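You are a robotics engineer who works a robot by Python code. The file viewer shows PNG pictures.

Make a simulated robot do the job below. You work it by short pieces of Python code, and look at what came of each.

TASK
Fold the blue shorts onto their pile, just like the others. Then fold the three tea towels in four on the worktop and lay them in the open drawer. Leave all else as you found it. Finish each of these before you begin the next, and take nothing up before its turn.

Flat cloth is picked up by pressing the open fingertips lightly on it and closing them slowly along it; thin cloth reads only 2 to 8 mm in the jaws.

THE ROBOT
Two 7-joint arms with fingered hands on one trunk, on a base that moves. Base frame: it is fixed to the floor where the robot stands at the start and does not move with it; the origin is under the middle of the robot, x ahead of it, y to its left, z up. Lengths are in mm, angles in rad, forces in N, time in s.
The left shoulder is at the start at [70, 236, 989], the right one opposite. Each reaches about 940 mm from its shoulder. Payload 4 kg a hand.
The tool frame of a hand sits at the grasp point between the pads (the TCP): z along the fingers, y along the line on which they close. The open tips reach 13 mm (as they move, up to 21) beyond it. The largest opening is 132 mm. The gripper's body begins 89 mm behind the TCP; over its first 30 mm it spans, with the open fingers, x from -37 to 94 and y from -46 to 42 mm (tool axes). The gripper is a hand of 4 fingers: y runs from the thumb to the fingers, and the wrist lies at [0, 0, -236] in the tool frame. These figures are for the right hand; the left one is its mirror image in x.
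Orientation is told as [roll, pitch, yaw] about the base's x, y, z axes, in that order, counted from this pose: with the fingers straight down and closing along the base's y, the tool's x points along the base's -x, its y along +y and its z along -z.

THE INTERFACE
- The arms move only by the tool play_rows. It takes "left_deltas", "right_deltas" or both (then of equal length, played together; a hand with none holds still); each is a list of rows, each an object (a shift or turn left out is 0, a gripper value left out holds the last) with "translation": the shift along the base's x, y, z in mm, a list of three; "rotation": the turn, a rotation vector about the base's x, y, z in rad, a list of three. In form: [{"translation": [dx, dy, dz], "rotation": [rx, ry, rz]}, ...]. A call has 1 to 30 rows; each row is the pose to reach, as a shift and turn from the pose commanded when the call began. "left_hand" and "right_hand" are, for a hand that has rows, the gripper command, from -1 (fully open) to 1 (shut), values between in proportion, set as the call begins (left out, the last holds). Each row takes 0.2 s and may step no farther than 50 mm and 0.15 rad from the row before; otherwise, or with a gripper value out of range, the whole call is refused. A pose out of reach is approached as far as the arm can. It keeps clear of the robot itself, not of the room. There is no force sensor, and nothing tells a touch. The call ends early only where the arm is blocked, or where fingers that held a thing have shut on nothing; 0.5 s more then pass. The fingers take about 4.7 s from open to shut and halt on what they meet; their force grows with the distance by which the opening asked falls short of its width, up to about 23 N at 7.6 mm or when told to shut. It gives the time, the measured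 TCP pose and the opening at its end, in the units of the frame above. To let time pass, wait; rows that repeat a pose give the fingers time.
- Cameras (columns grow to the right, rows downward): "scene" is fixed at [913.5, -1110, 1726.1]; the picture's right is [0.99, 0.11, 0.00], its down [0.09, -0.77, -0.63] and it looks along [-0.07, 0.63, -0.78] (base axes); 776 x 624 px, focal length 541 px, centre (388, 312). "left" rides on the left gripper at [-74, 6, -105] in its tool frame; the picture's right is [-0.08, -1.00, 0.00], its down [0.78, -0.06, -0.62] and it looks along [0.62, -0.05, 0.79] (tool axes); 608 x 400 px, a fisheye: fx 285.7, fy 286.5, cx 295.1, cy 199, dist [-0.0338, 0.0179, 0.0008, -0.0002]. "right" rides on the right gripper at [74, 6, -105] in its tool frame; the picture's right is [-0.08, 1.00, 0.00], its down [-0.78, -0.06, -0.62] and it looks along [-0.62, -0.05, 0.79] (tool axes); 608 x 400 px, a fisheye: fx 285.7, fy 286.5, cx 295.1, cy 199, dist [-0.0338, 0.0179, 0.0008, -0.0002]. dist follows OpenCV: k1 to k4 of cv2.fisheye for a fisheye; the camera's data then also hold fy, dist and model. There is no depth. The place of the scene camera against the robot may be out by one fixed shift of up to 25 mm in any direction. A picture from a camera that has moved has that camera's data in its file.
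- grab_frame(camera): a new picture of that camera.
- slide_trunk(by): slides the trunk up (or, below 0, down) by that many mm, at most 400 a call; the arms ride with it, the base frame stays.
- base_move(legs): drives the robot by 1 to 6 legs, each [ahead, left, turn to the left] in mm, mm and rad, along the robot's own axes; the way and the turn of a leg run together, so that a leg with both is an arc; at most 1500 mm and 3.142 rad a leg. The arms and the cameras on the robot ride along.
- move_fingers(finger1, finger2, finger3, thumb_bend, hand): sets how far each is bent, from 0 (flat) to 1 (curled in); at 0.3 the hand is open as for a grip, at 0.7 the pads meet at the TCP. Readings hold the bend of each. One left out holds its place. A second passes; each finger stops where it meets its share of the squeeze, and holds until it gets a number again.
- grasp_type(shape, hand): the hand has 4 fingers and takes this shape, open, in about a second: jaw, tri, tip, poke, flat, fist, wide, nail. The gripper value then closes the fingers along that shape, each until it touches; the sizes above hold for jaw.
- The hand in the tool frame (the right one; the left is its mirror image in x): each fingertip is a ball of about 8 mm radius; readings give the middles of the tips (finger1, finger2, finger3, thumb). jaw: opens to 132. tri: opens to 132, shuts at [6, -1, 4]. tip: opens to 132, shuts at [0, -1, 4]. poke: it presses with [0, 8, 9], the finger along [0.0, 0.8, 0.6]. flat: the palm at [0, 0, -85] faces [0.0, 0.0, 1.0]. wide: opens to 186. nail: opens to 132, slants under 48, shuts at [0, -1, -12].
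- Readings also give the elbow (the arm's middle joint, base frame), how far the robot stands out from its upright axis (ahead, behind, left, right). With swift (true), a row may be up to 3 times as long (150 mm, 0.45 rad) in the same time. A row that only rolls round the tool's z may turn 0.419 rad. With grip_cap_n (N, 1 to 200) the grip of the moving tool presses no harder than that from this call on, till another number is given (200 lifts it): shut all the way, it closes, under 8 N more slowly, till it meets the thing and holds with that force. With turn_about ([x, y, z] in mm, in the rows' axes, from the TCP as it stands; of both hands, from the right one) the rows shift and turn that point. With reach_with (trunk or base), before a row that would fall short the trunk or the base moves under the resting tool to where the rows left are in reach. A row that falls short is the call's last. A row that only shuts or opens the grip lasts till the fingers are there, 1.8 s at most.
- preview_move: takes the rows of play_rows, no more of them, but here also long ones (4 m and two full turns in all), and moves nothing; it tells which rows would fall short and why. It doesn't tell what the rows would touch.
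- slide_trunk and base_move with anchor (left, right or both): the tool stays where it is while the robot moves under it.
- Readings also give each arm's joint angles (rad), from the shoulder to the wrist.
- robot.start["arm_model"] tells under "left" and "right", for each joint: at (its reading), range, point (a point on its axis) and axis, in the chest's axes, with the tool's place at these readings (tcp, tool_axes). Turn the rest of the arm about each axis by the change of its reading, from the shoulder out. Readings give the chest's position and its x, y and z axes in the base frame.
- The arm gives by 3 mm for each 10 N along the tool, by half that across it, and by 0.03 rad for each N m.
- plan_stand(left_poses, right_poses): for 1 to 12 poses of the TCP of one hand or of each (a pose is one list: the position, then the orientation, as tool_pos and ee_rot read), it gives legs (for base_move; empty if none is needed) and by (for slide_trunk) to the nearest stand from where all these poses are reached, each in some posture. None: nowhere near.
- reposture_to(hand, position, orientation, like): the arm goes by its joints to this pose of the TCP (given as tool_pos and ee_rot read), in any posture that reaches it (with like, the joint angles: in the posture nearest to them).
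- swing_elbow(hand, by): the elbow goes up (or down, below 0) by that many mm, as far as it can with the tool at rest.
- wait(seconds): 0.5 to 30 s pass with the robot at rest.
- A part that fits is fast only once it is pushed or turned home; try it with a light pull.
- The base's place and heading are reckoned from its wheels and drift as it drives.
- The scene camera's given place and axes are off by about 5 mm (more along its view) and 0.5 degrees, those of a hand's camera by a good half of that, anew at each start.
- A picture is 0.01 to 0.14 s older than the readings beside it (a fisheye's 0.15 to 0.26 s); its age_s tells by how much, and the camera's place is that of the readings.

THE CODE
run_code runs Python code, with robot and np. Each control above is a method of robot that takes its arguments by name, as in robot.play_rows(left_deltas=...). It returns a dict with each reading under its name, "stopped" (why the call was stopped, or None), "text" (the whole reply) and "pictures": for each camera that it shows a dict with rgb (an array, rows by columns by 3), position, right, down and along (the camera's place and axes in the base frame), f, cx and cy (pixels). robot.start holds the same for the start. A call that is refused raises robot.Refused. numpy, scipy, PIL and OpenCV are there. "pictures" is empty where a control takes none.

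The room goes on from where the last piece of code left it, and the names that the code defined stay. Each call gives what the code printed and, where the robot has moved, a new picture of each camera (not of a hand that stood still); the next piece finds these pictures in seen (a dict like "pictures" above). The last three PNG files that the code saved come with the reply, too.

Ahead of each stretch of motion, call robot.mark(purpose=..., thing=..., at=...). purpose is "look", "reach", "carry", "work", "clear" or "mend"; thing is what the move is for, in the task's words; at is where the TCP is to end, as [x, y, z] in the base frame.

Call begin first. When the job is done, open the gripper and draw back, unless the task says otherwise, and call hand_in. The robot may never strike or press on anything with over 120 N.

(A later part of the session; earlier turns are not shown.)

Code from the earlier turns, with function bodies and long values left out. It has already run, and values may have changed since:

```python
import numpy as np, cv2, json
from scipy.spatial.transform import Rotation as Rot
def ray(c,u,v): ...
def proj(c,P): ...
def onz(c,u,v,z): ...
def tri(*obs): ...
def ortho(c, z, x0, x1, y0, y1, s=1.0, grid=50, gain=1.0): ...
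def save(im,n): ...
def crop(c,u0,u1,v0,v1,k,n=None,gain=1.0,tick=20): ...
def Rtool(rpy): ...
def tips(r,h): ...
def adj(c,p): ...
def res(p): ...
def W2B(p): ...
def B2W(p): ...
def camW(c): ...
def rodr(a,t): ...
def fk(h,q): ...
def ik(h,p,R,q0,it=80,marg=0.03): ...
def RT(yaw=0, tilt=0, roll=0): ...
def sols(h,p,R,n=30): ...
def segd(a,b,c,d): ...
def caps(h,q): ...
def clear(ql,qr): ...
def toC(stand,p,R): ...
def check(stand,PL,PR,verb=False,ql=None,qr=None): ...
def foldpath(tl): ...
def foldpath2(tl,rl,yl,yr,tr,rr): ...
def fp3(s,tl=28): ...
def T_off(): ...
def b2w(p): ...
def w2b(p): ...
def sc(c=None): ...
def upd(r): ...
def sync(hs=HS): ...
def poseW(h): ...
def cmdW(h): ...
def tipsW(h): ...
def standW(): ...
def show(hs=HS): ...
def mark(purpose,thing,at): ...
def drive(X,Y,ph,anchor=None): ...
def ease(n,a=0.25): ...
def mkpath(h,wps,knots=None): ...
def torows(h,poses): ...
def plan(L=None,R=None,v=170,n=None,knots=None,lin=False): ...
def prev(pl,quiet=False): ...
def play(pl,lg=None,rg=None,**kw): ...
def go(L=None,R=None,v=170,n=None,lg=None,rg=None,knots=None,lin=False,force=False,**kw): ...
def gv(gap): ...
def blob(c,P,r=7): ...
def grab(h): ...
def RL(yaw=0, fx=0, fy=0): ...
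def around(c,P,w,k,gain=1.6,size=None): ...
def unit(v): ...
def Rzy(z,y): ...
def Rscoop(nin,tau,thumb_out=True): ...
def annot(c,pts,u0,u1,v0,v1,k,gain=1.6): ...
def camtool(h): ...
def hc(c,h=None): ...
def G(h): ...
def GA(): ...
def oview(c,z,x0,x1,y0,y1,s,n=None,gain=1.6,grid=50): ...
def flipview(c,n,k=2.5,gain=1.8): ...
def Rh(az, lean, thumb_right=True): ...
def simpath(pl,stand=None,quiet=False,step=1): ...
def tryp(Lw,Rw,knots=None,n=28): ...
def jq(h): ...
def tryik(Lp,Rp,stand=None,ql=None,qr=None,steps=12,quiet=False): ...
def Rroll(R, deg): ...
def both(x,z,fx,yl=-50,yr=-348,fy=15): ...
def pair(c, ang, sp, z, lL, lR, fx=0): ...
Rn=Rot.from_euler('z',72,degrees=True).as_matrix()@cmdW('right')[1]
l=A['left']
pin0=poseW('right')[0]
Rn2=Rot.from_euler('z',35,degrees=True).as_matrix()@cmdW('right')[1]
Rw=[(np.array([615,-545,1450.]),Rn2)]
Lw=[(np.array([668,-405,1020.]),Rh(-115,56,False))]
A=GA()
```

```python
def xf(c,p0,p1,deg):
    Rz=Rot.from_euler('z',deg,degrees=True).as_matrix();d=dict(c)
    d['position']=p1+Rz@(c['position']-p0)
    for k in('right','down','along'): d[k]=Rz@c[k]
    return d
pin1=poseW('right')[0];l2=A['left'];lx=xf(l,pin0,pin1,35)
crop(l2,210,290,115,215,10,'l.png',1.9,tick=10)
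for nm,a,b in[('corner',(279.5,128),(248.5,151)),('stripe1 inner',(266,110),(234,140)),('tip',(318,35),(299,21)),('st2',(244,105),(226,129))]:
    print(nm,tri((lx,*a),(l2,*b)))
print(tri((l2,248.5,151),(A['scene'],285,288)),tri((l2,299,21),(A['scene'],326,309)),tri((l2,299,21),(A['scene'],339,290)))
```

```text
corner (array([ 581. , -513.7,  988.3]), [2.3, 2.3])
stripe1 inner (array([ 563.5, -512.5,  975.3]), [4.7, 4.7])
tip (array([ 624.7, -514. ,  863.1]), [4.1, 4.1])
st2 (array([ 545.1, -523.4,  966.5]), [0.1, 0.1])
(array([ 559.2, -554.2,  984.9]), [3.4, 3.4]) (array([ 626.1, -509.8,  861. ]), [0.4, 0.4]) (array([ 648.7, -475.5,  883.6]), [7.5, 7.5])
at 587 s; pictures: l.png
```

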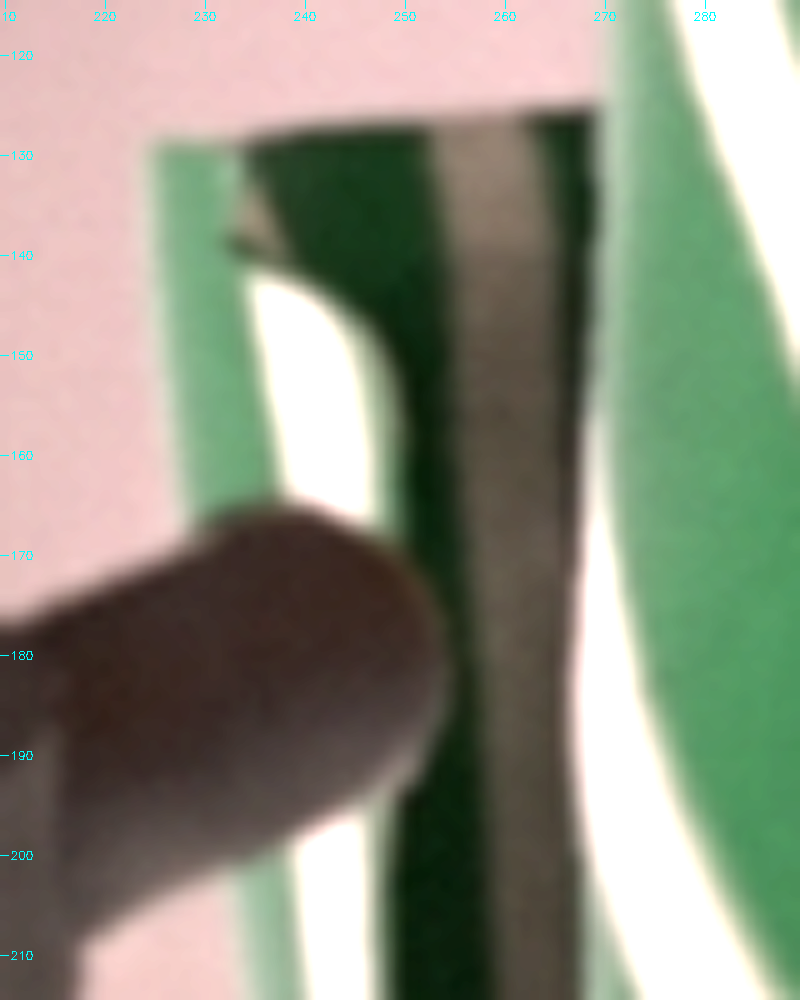

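```python
Rp=Rh(-120,78,False)
P=np.array([566,-520,997.]);q=P-Rp[:,2]*4;pre=q-Rp[:,2]*45
tryik([(pre,Rp),(q,Rp)],[cmdW('right')]*2)
if tryp([(pre,Rp),(q,Rp)],None,None,10):
    mark('reach','green tea towel: second corner',q)
    go([(np.array([622,-435,1012.]),Rh(-118,70,False)),(pre,Rp)],None,n=9,lg=gv(26))
    show(['left']);A2=A;A=GA()
    save(annot(A['left'],[P,np.array([581,-514,988.])],180,400,60,280,4.5,1.7),'l.png')
    crop(A['scene'],250,400,200,340,6,'s.png',1.6)
```

```text
[np.float64(0.0), np.float64(0.0)] clr 341 [ 1.18  0.47 -2.03  1.11 -0.26  1.26 -0.96] [ 2.4   0.07 -2.54  1.2   0.11  1.92  2.04]
[np.float64(0.0), np.float64(0.0)] clr 333 [ 1.14  0.44 -2.    1.16 -0.25  1.16 -0.95] [ 2.4   0.07 -2.54  1.2   0.11  1.92  2.04]
n 10 every row is in reach
left W [ 591.  -478.  1006.9] cmd [ 590.  -478.5 1007.2] z [-0.49 -0.85 -0.21] y [-0.87  0.5  -0.  ] gap 25.4 q [ 1.18  0.49 -2.02  1.14 -0.28  1.23 -0.98]
stand [ 136.8 -494.8   -0.1 1441.2] t 589.2
at 589 s; pictures: scene, left, l.png, s.png
```

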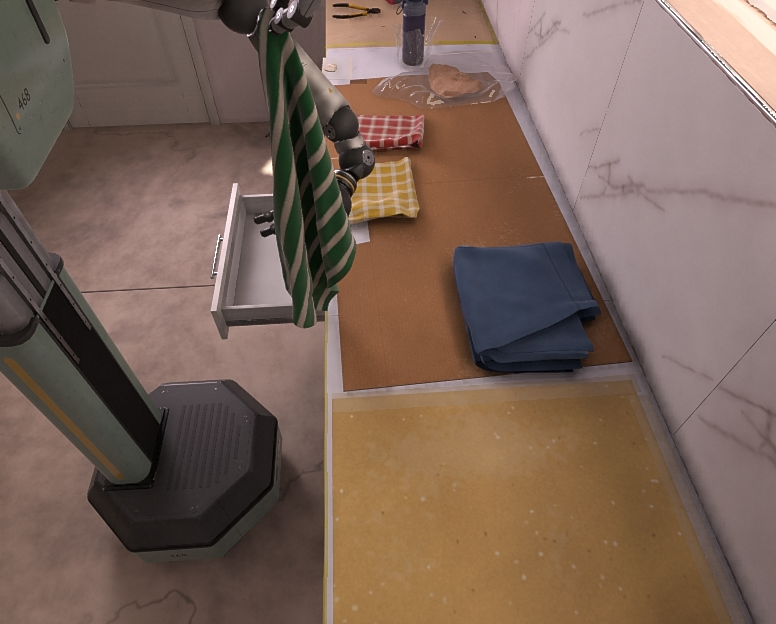

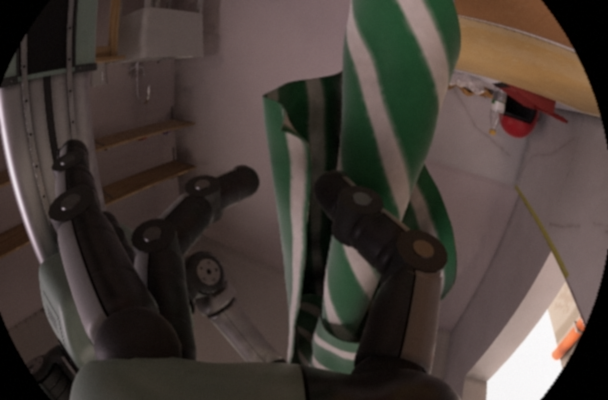

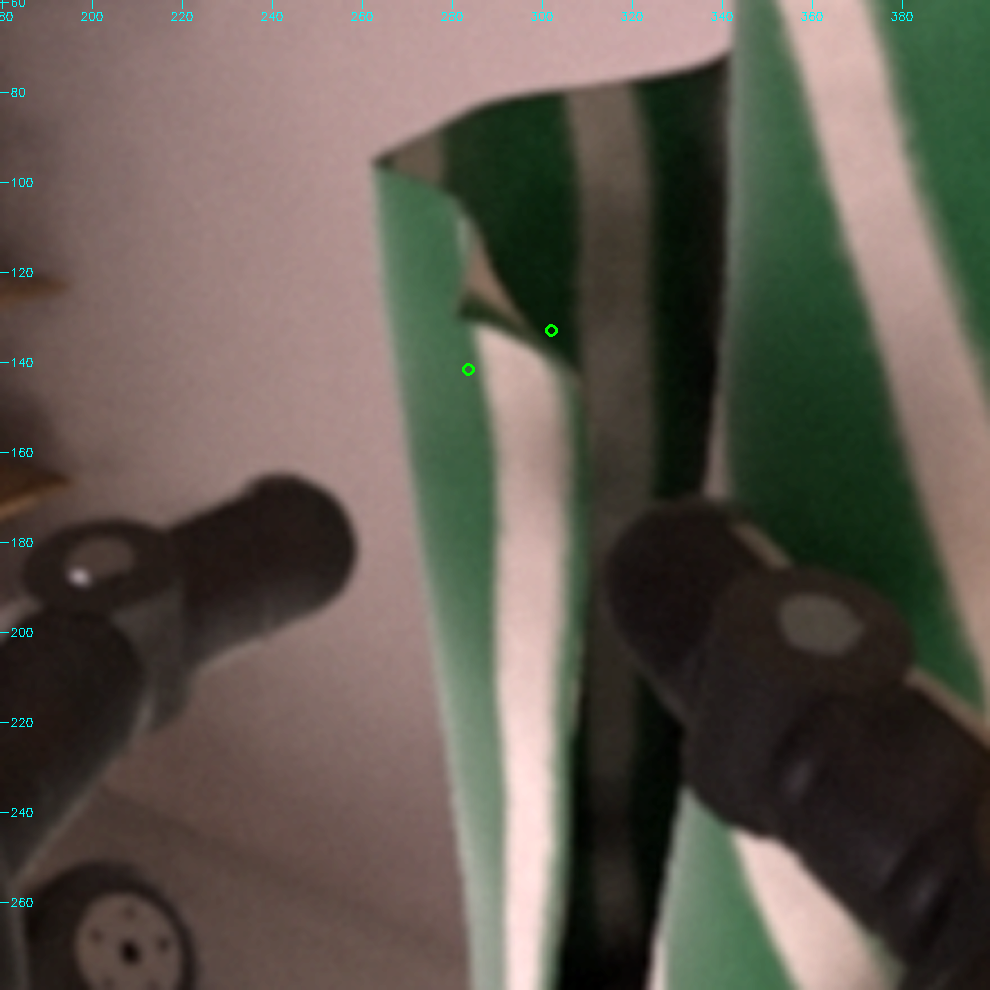

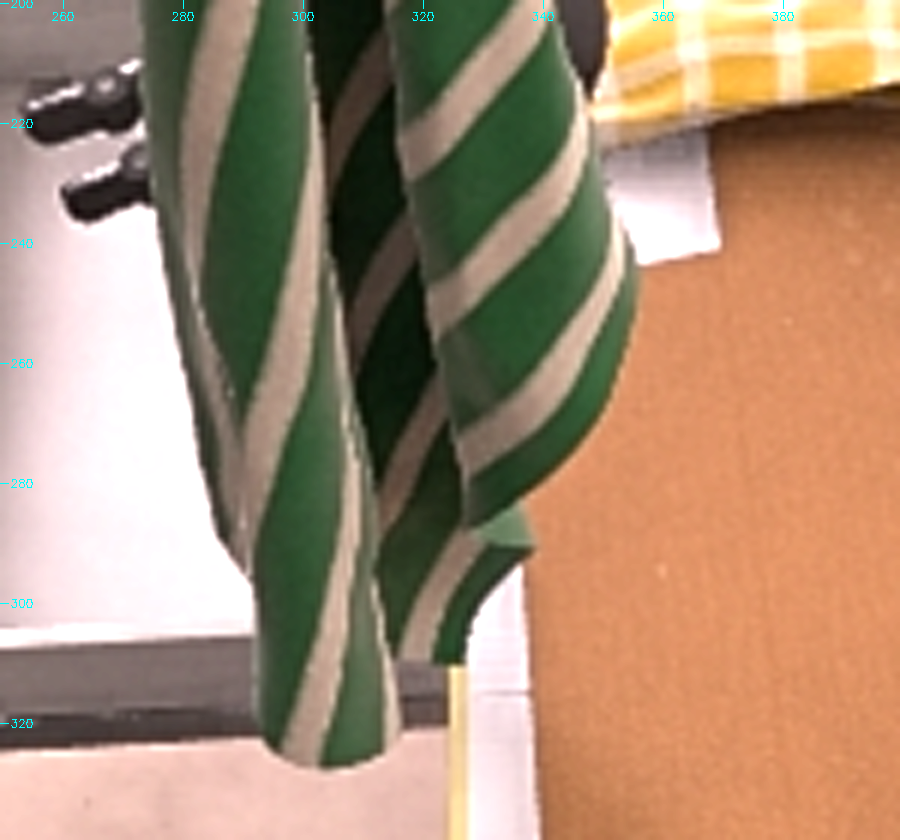

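```python
l3=A['left']
for nm,a,b in[('edge bend',(249.5,153),(308,143)),('tip',(232,139),(281,130)),('st1 bottom',(233.5,131),(282,106)),('fold bottom',(225,129),(263,95)),('st3',(257,127),(312,79))]:
    print(nm,tri((l2,*a),(l3,*b)))
print(tipsW('left').round())
for v in(160,180,220,260):
    u={160:309,180:308.5,220:308,260:305}[v];o,d=ray(l3,u,v)
    print(v,[ (o+d*t).round().tolist() for t in(170,185,200)])
```

```text
edge bend (array([ 585.7, -510.6,  992.6]), [1.1, 1.1])
tip (array([ 581.1, -488.1,  982.5]), [1.5, 1.5])
st1 bottom (array([ 573. , -500.9,  973. ]), [1.6, 1.6])
fold bottom (array([ 555.1, -510.1,  969. ]), [0.9, 0.9])
st3 (array([ 563.5, -556.8,  958.9]), [0.5, 0.5])
[[ 510. -412.  987.]
 [ 571. -473. 1006.]
 [ 506. -424. 1031.]
 [ 609. -492. 1006.]]
160 [[584.0, -521.0, 1005.0], [578.0, -534.0, 1010.0], [572.0, -547.0, 1015.0]]
180 [[586.0, -518.0, 1016.0], [580.0, -530.0, 1022.0], [575.0, -543.0, 1028.0]]
220 [[592.0, -509.0, 1038.0], [587.0, -521.0, 1045.0], [582.0, -533.0, 1053.0]]
260 [[598.0, -497.0, 1057.0], [594.0, -508.0, 1067.0], [589.0, -519.0, 1076.0]]
at 589 s; pictures: none, as the robot has not moved
```

```python
Rp=Rh(-128,78,False)
P=np.array([569,-515,998.]);q=P-Rp[:,2]*4
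go([(np.array([587,-502,1002.]),Rh(-125,78,False)),(np.array([578,-512,1000.]),Rp),(q,Rp)],None,n=7)
show(['left']);c0=G('left');print(tipsW('left').round())
crop(c0,180,400,60,280,4.5,'l.png',1.9)
```

```text
left W [ 572.3 -510.7  998.4] cmd [ 571.4 -511.9  998.8] z [-0.6  -0.77 -0.21] y [-0.79  0.61  0.  ] gap 25.4 q [ 1.2   0.34 -2.1   1.05 -0.27  1.31 -1.  ]
stand [ 136.8 -494.8   -0.1 1441.2] t 591.5
[[ 501. -434.  979.]
 [ 554. -503.  997.]
 [ 496. -445. 1023.]
 [ 588. -527.  998.]]
at 592 s; pictures: scene, left, l.png
```

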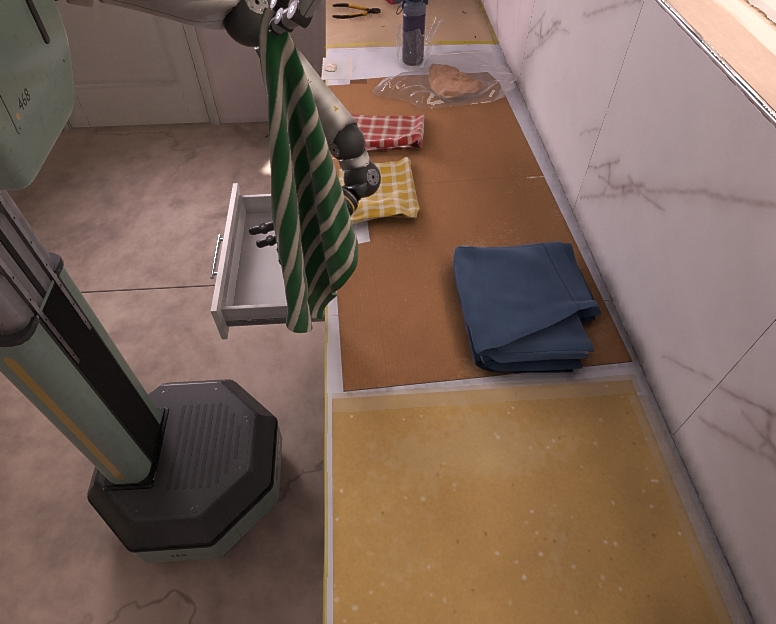

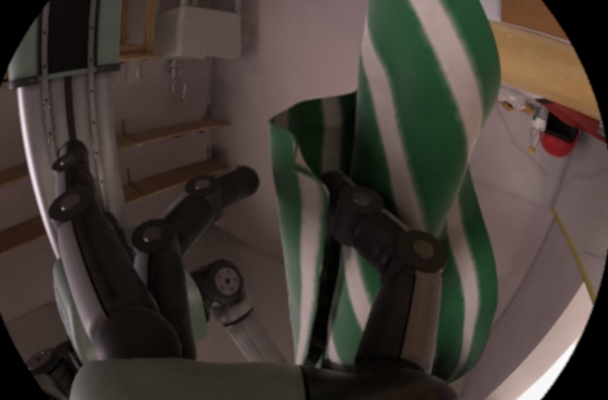

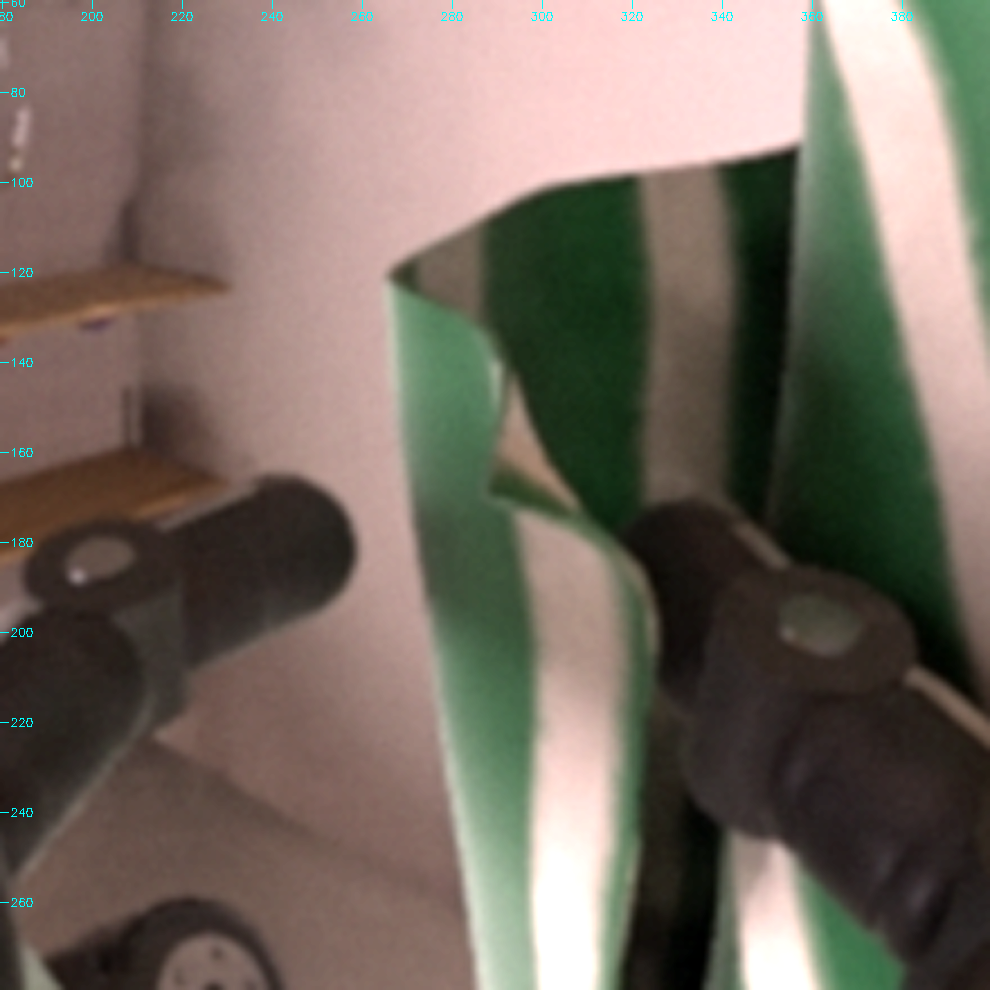

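```python
q2=q+Rp[:,2]*6+np.array([0,0,1.])
go([(q2,Rp)],None,n=2)
go([q2],None,n=7,lg=1)
show(['left']);c1=G('left');print(tipsW('left').round())
crop(c1,180,400,60,280,4.5,'l.png',1.9)
```

```text
left W [ 569.  -515.4  998.5] cmd [ 567.8 -516.5  998.6] z [-0.6  -0.77 -0.21] y [-0.79  0.61  0.  ] gap 0.0 q [ 1.2   0.35 -2.1   1.06 -0.28  1.3  -1.  ]
stand [ 136.8 -494.8   -0.1 1441.2] t 596.9
[[ 507. -465.  976.]
 [ 560. -517.  997.]
 [ 500. -471. 1021.]
 [ 574. -525.  997.]]
at 597 s; pictures: scene, left, l.png
```

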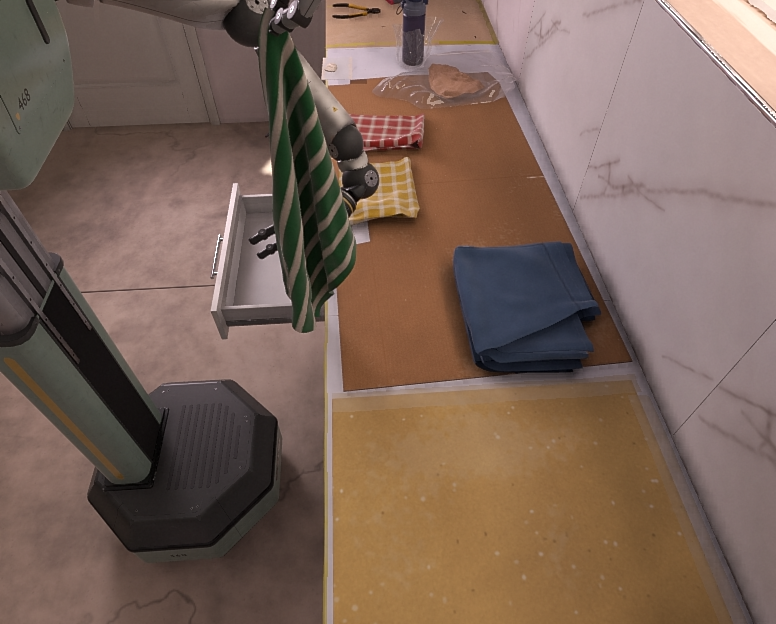

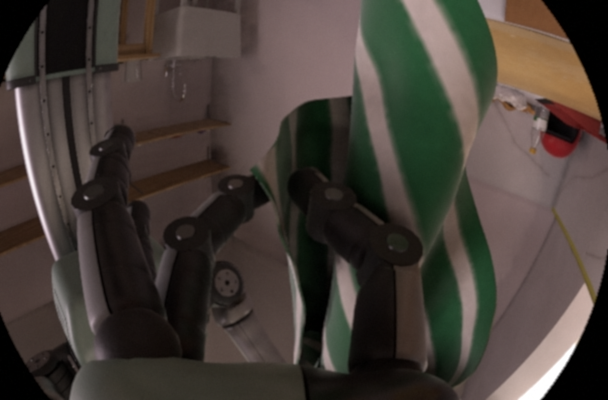

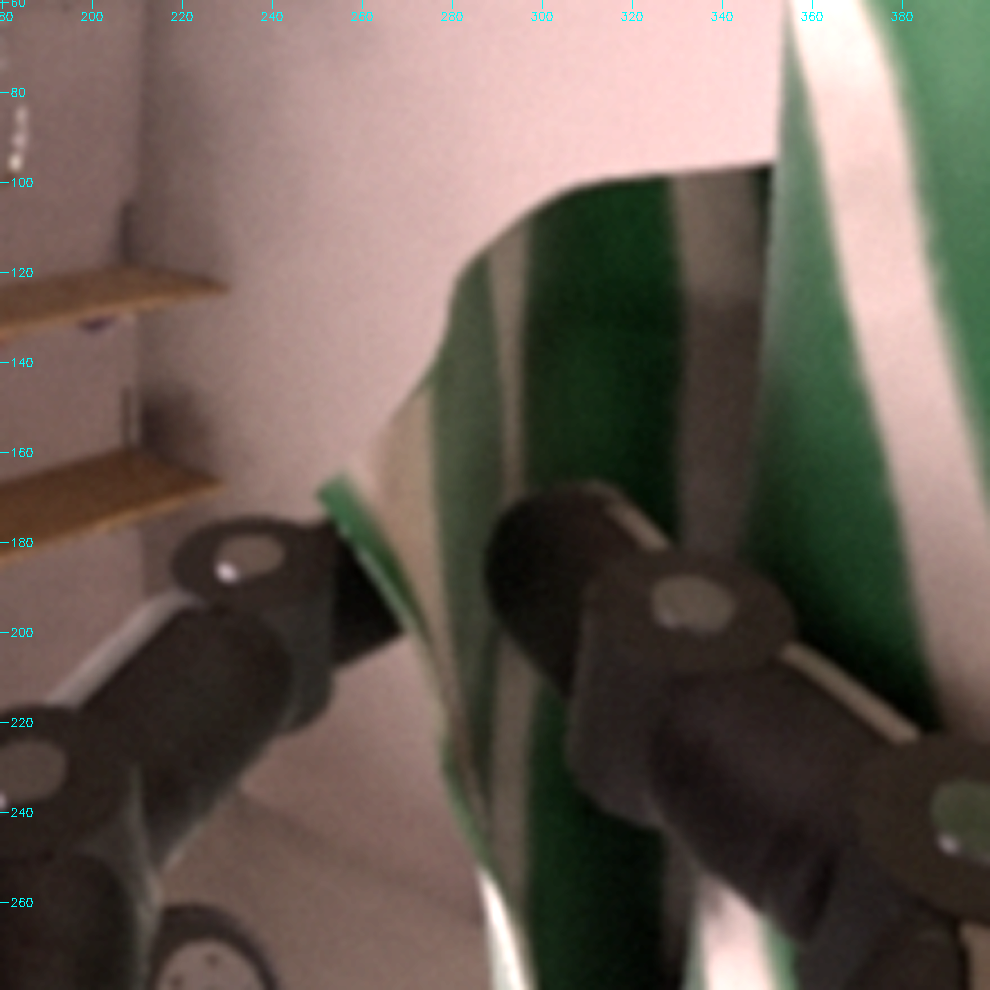

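```python
q3=q2-Rp[:,2]*20+np.array([0,0,-3.])
mark('mend','green tea towel: second corner, nearer its edge',q3)
go([q2],None,n=3,lg=gv(18))
go([q3],None,n=4)
c0=G('left')
go([q3],None,n=5,lg=1)
show(['left']);c1=G('left')
crop(c0,200,380,80,270,4.5,'l0.png',1.9);crop(c1,200,380,80,270,4.5,'l1.png',1.9)
```

```text
left W [ 580.9 -499.6  998.7] cmd [ 579.8 -501.1  999.7] z [-0.6  -0.77 -0.21] y [-0.79  0.61  0.  ] gap 0.0 q [ 1.2   0.34 -2.11  1.01 -0.27  1.35 -1.  ]
stand [ 136.8 -494.8   -0.1 1441.2] t 604.0
at 604 s; pictures: scene, left, l0.png, l1.png
```

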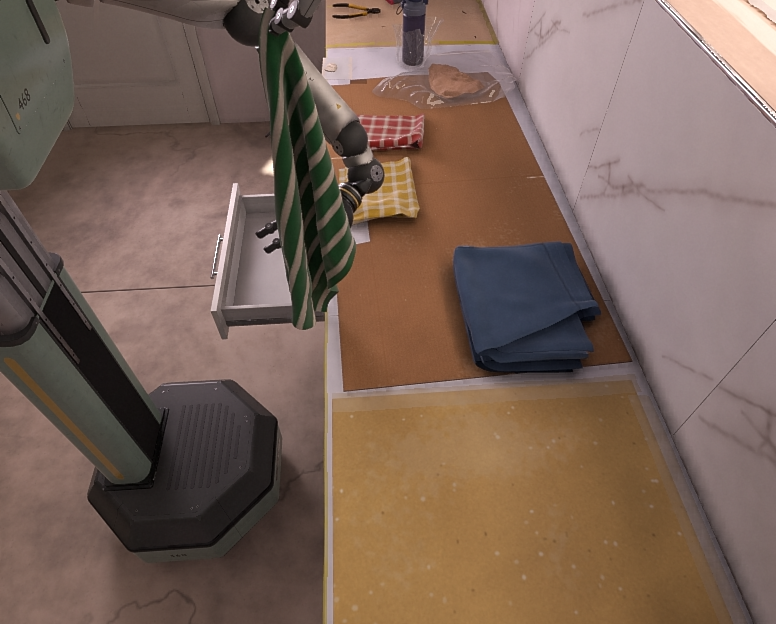

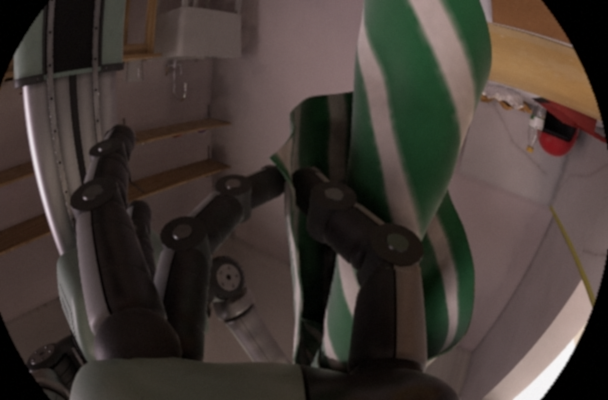

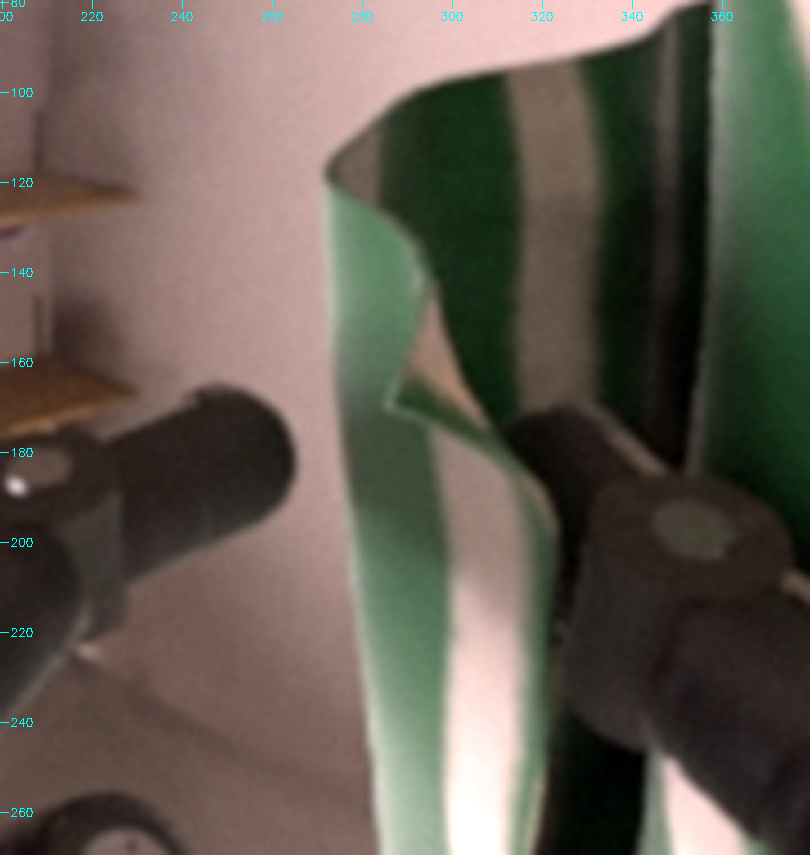

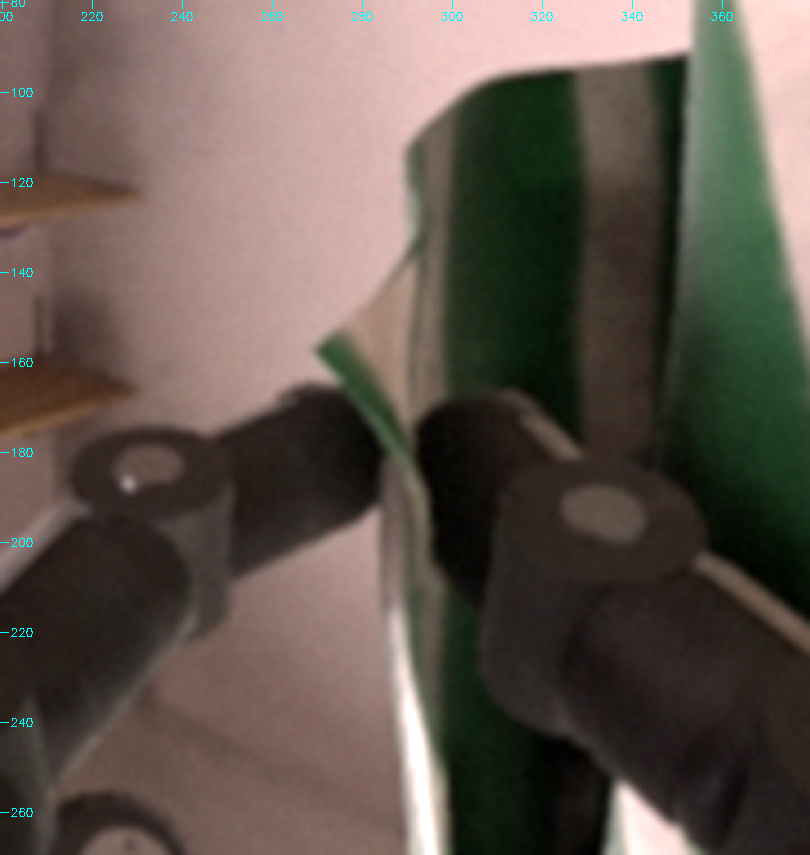

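```python
def RY(yaw,tilt,fx):
    return Rot.from_euler('y',-fx,degrees=True).as_matrix()@RT(yaw,tilt)
print(RY(-90,-50,10)[:,2].round(2),RY(90,-10,10)[:,2].round(2))
Rcur=cmdW('right')[1]
Lw=[(np.array([585,-420,1030.]),Rh(-110,62,False)),(np.array([585,-345,1130.]),RY(85,-32,3)),(np.array([585,-320,1235.]),RY(90,-12,5))]
Rw=[(np.array([595,-590,1432.]),Rot.from_euler('z',-40,degrees=True).as_matrix()@Rcur),(np.array([585,-695,1385.]),RY(-65,-44,8)),(np.array([585,-765,1235.]),RY(-88,-55,8))]
ext=[(585,1160,3),(680,1140,6),(770,1085,10),(815,1030,12),(770,980,14),(675,885,14)]
tryik(Lw+[(np.array([x,-320,z]),RY(90,-12,f)) for x,z,f in ext],Rw+[(np.array([x,-765,z]),RY(-88,-55,f+4)) for x,z,f in ext])
pl=plan(Lw,Rw,v=140,knots=[.3,.62,1])
print([round(float(np.linalg.norm(a[0]-b[0]))) for a,b in zip(pl['left'],pl['right'])]);prev(pl)
```

```text
[ 0.11  0.77 -0.63] [ 0.17 -0.17 -0.97]
[np.float64(0.1), np.float64(0.0)] clr 341 [ 1.37  0.78 -2.06  1.56 -0.37  0.82 -0.92] [ 2.53  0.48 -2.43  1.62 -0.43  1.47  2.17]
[np.float64(0.0), np.float64(0.0)] clr 341 [ 1.84  1.04 -2.06  2.1  -0.79  0.27 -0.58] [ 2.68  0.91 -2.54  1.89 -0.71  1.15  2.35]
[np.float64(0.1), np.float64(0.0)] clr 341 [ 2.16  0.89 -1.96  2.21 -1.19  0.31 -0.23] [ 2.41  1.43 -2.54  1.95 -0.76  0.83  2.24]
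[np.float64(0.1), np.float64(0.0)] clr 341 [ 2.01  0.87 -2.04  2.18 -1.09  0.17 -0.28] [ 2.16  1.37 -2.53  1.89 -0.56  0.79  2.19]
[np.float64(0.1), np.float64(0.0)] clr 341 [ 1.92  0.74 -2.06  1.85 -1.03  0.18 -0.46] [ 1.92  1.09 -2.46  1.58 -0.24  0.89  2.32]
[np.float64(0.0), np.float64(0.0)] clr 341 [ 1.77  0.59 -2.1   1.5  -0.89  0.18 -0.62] [ 1.59  0.85 -2.31  1.15 -0.01  1.01  2.39]
[np.float64(0.1), np.float64(0.1)] clr 341 [ 1.65  0.48 -2.13  1.26 -0.79  0.2  -0.71] [ 1.33  0.65 -2.17  0.72  0.09  1.15  2.41]
[np.float64(0.2), np.float64(0.0)] clr 341 [ 1.57  0.56 -2.14  1.44 -0.69  0.02 -0.68] [ 1.27  0.74 -2.2   0.87  0.16  1.02  2.34]
[np.float64(0.0), np.float64(0.0)] clr 341 [ 1.4   0.63 -2.21  1.6  -0.52 -0.22 -0.7 ] [ 1.07  0.8  -2.21  0.98  0.28  0.89  2.23]
[454, 454, 453, 453, 451, 449, 446, 443, 440, 438, 436, 434, 432, 431, 430, 431, 432, 433, 433, 432, 432, 431, 432, 432, 433, 435, 437, 439, 441, 443, 444, 445]
n 32 every row is in reach
at 604 s; pictures: scene
```

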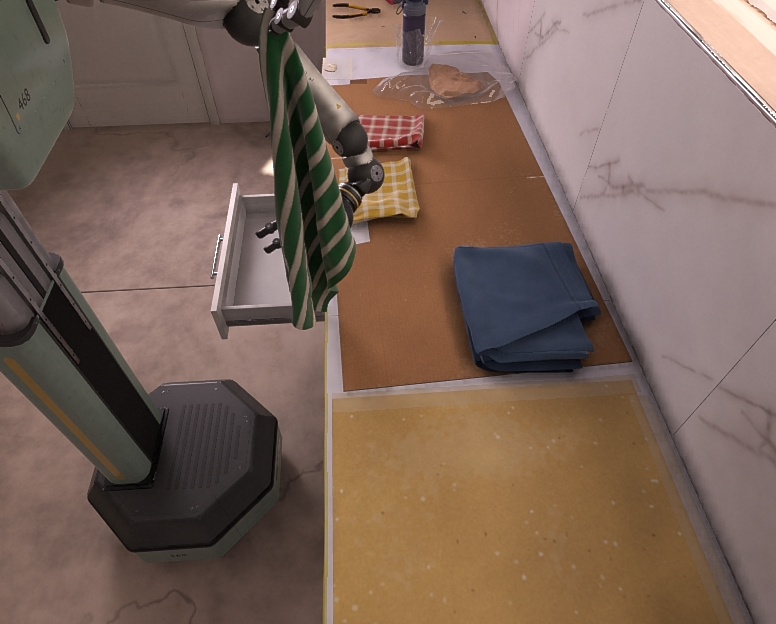

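```python
mark('work','green tea towel: spread its long edge',[585,-765,1235])
play(pl)
upd(robot.wait(seconds=1.0))
show();A=GA()
crop(A['scene'],200,420,80,480,2.6,'s.png',1.6)
crop(A['left'],100,500,0,400,2.5,'l.png',1.7)
crop(A['right'],100,500,0,400,2.5,'r.png',1.8)
```

```text
left W [ 586.3 -318.8 1234.1] cmd [ 585. -320. 1235.] z [ 0.08 -0.21 -0.97] y [-1.   -0.   -0.09] gap 0.0 q [ 2.21  0.9  -2.01  2.23 -1.16  0.32 -0.22]
right W [ 586.7 -763.7 1234.2] cmd [ 585. -765. 1235.] z [ 0.05  0.82 -0.57] y [0.99 0.04 0.14] gap 0.0 q [ 2.12  1.48 -2.18  1.97 -0.84  0.8   2.22]
stand [ 136.8 -494.8   -0.1 1440.6] t 614.3
at 614 s; pictures: scene, right, left, s.png, l.png, r.png
```

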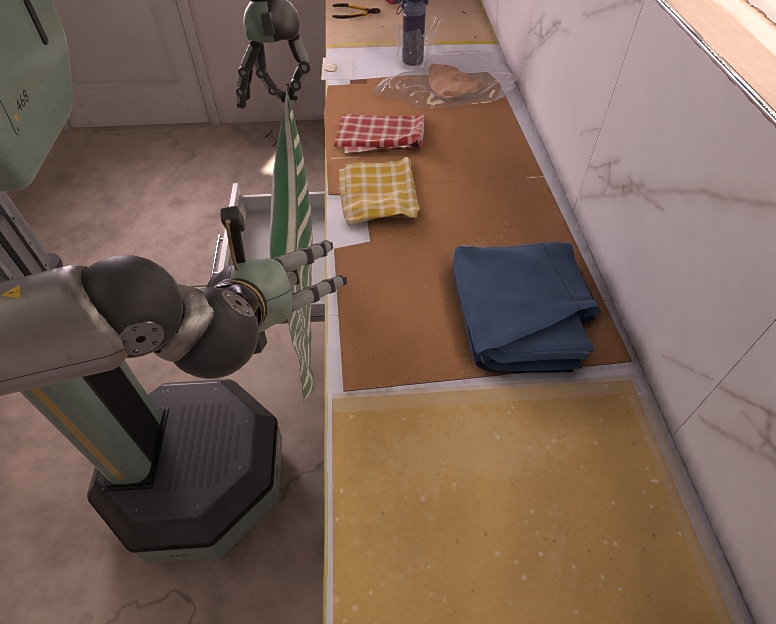

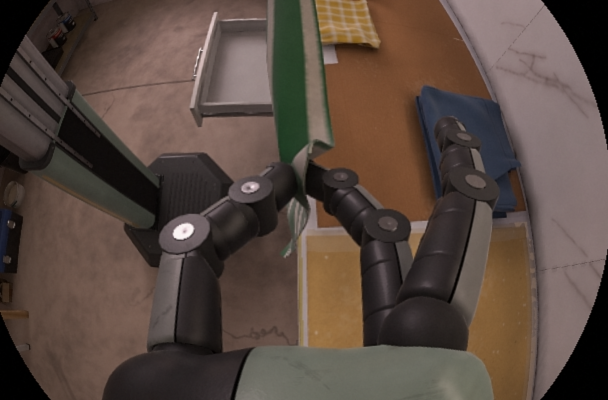

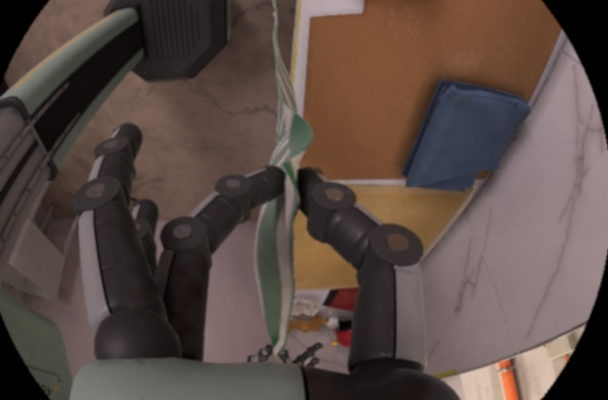

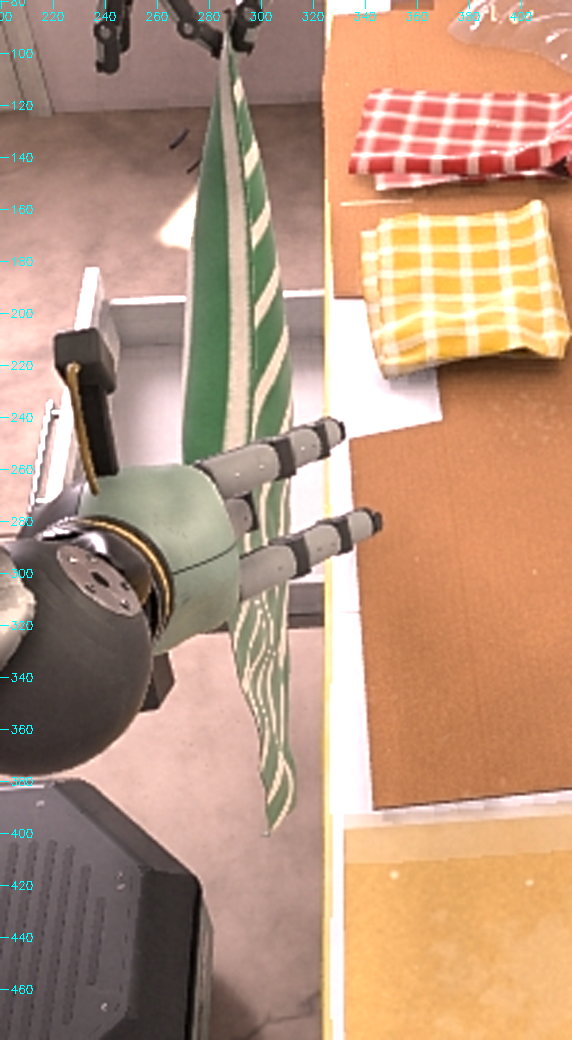

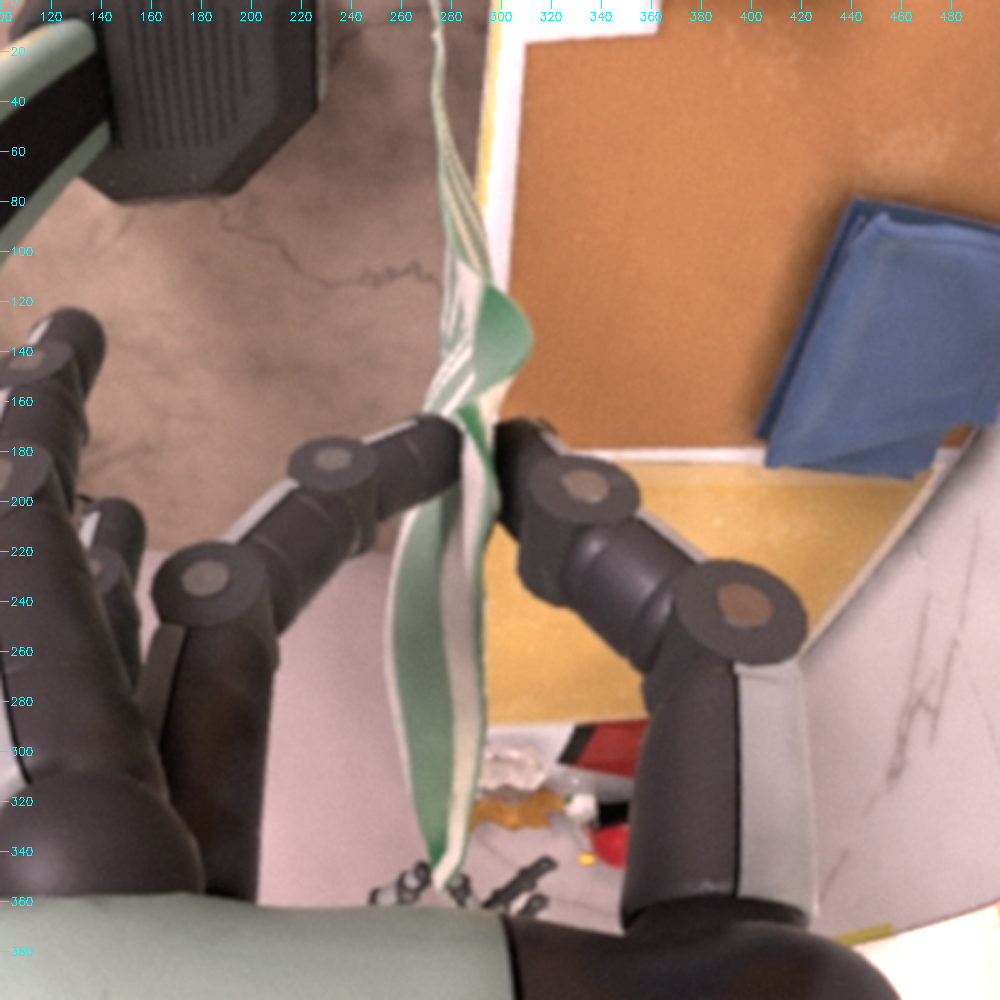

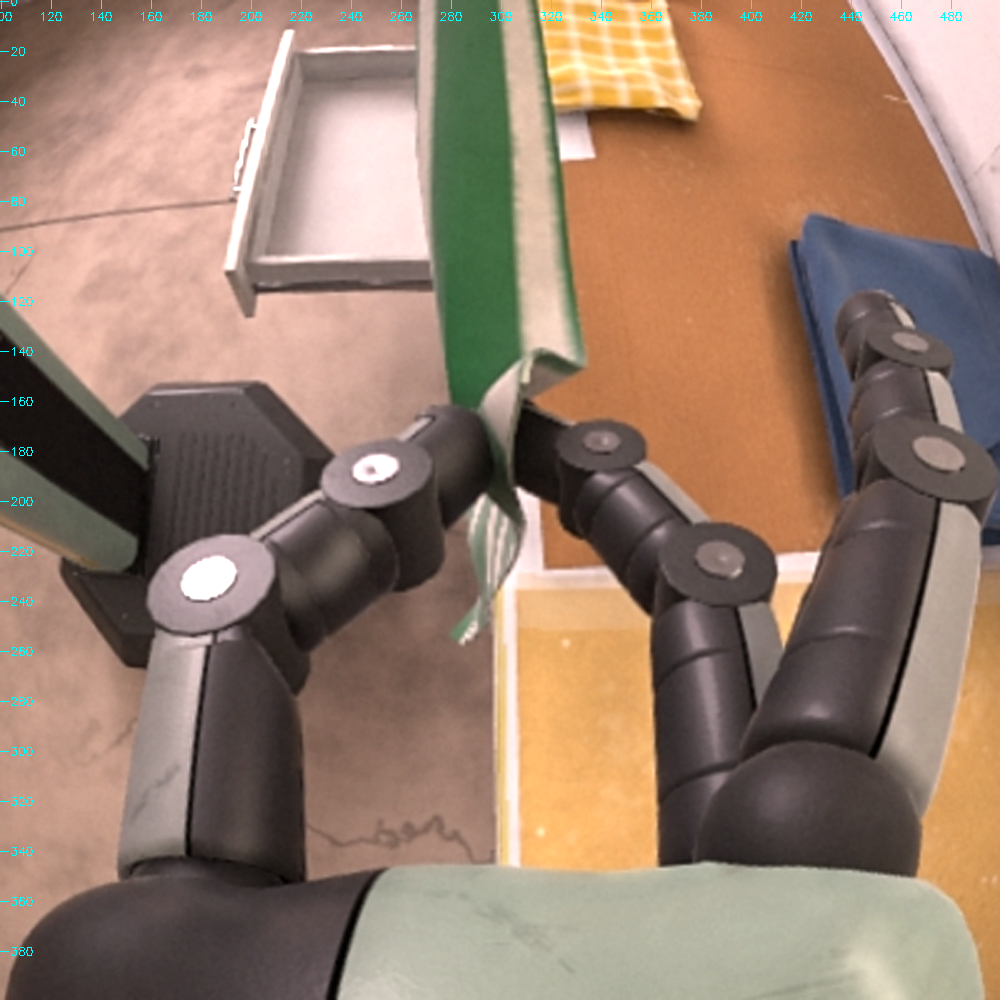

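```python
print(tri((A['scene'],303,400),(A['right'],285,256)))
mark('work','green tea towel: first fold',[590,-771,1165])
go([(np.array([588,-314,1165.]),RY(90,-12,8))],[(np.array([588,-771,1165.]),RY(-88,-60,12))],n=6)
show();A=GA()
crop(A['scene'],200,420,80,480,2.6,'s.png',1.6)
crop(A['left'],180,400,0,400,2.5,'l.png',1.7)
crop(A['right'],180,400,0,400,2.5,'r.png',1.8)
```

```text
(array([ 596.4, -769.1,  938.4]), [1.2, 1.2])
left W [ 589.  -312.9 1163.9] cmd [ 588. -314. 1165.] z [ 0.13 -0.21 -0.97] y [-0.99  0.   -0.14] gap 0.0 q [ 2.07  0.92 -2.09  2.26 -1.05  0.08 -0.28]
right W [ 588.9 -769.2 1164.2] cmd [ 588. -771. 1165.] z [ 0.08  0.86 -0.5 ] y [0.98 0.03 0.21] gap 0.0 q [ 1.79  1.46 -2.13  1.88 -0.61  0.81  2.07]
stand [ 136.8 -494.8   -0.1 1441.9] t 616.0
at 617 s; pictures: scene, right, left, s.png, l.png, r.png
```

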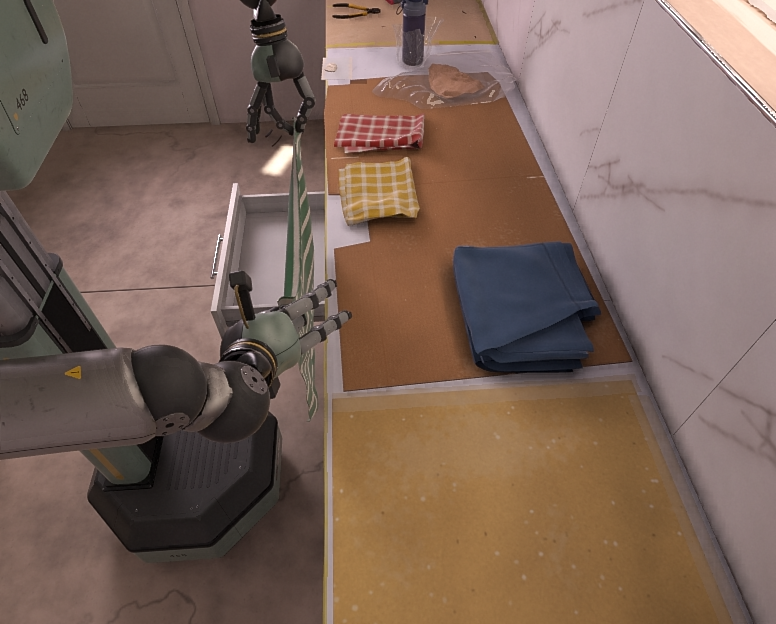

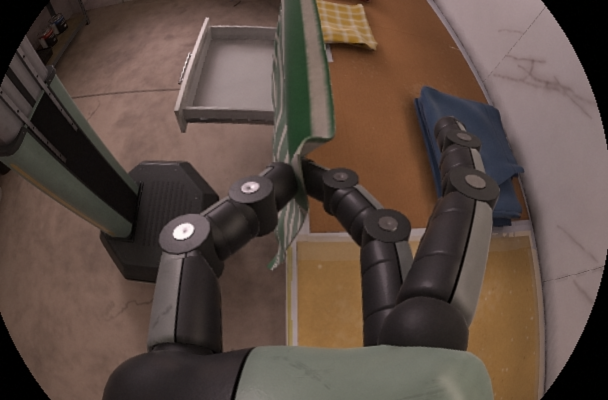

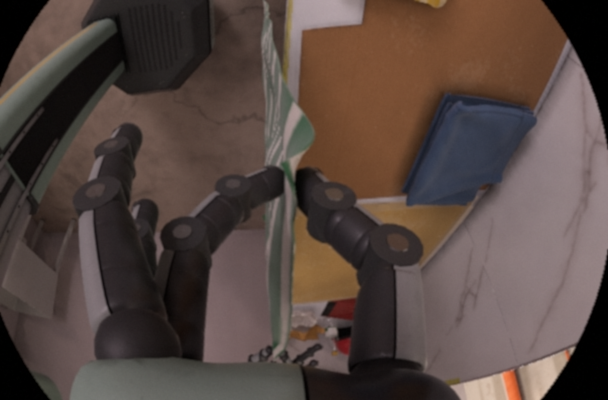

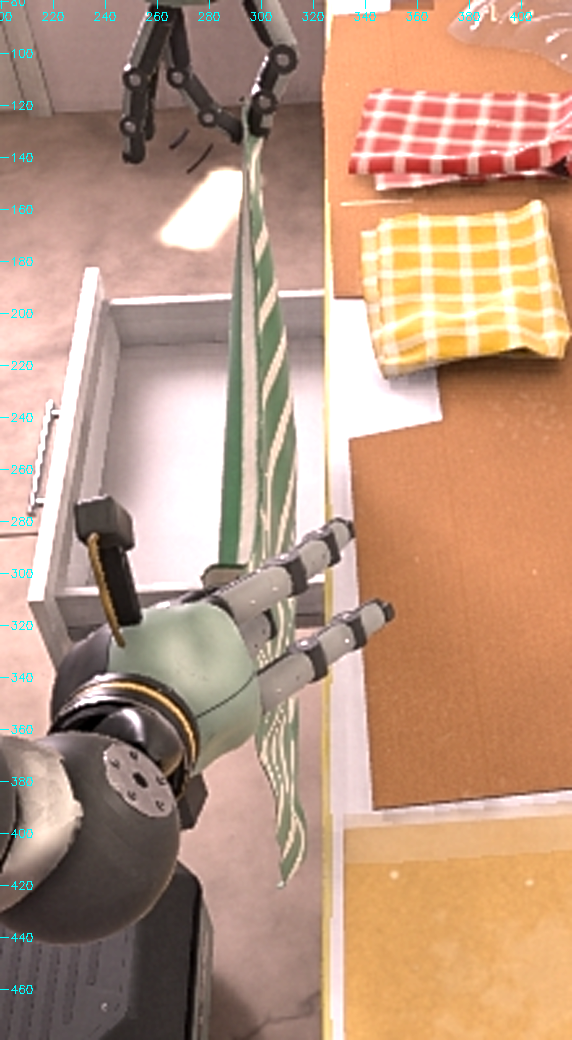

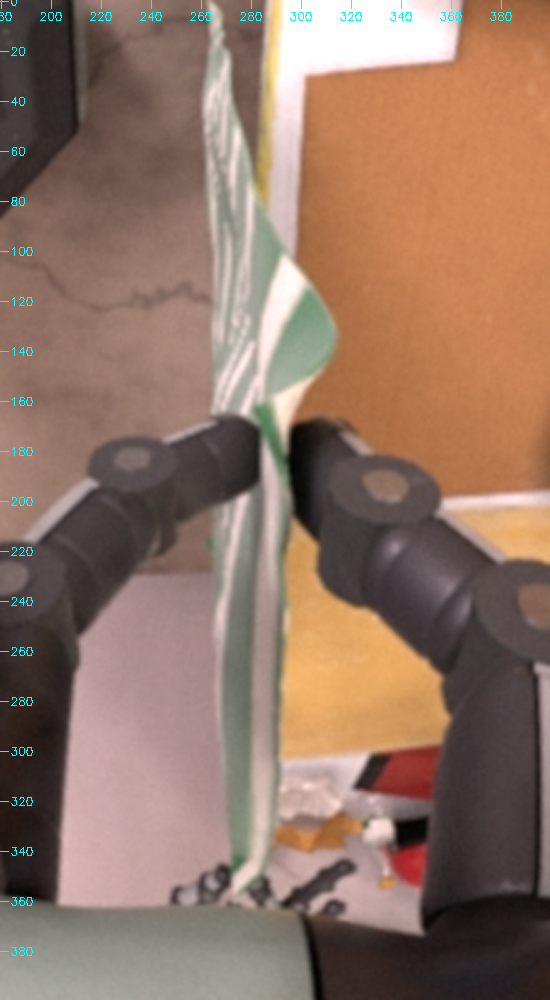

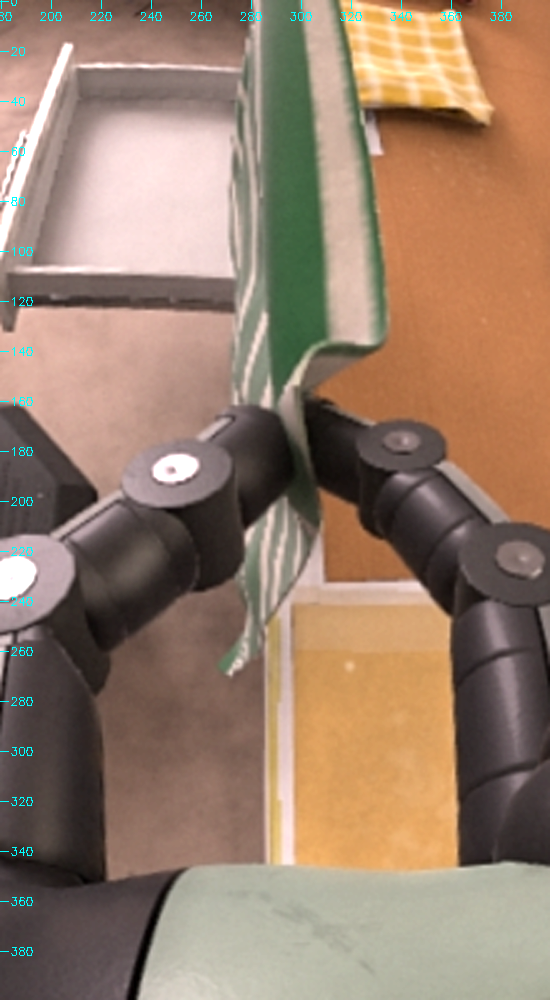

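```python
XZ=[(590,1128,8),(680,1108,9),(765,1062,12),(822,1008,14)]
Lw=[(np.array([x,-311.5,z]),RY(90,-12,f)) for x,z,f in XZ]
Rw=[(np.array([x,-774.5,z]),RY(-89,-58,f+8)) for x,z,f in XZ]
mark('work','green tea towel: draw lower half over the worktop edge',[822,-774,1008])
go(Lw,Rw,v=110)
show();A=GA()
oview(A['scene'],858,560,950,-850,-220,1.6,'s.png',1.4)
oview(A['left'],858,560,950,-700,-220,2,'l.png',1.6)
crop(A['right'],60,480,0,380,2.4,'r.png',1.8)
```

```text
left W [ 823.5 -310.8 1006.3] cmd [ 822.  -311.5 1008. ] z [ 0.23 -0.21 -0.95] y [-0.97  0.01 -0.24] gap 0.0 q [ 1.62  0.5  -2.17  1.27 -0.71  0.17 -0.72]
right W [ 824.3 -772.  1006.3] cmd [ 822.  -774.5 1008. ] z [ 0.18  0.85 -0.5 ] y [0.93 0.02 0.37] gap 0.0 q [ 1.2   0.64 -1.93  0.6  -0.14  1.19  2.08]
stand [ 136.8 -494.8   -0.1 1441.3] t 620.2
at 621 s; pictures: scene, right, left, s.png, l.png, r.png
```

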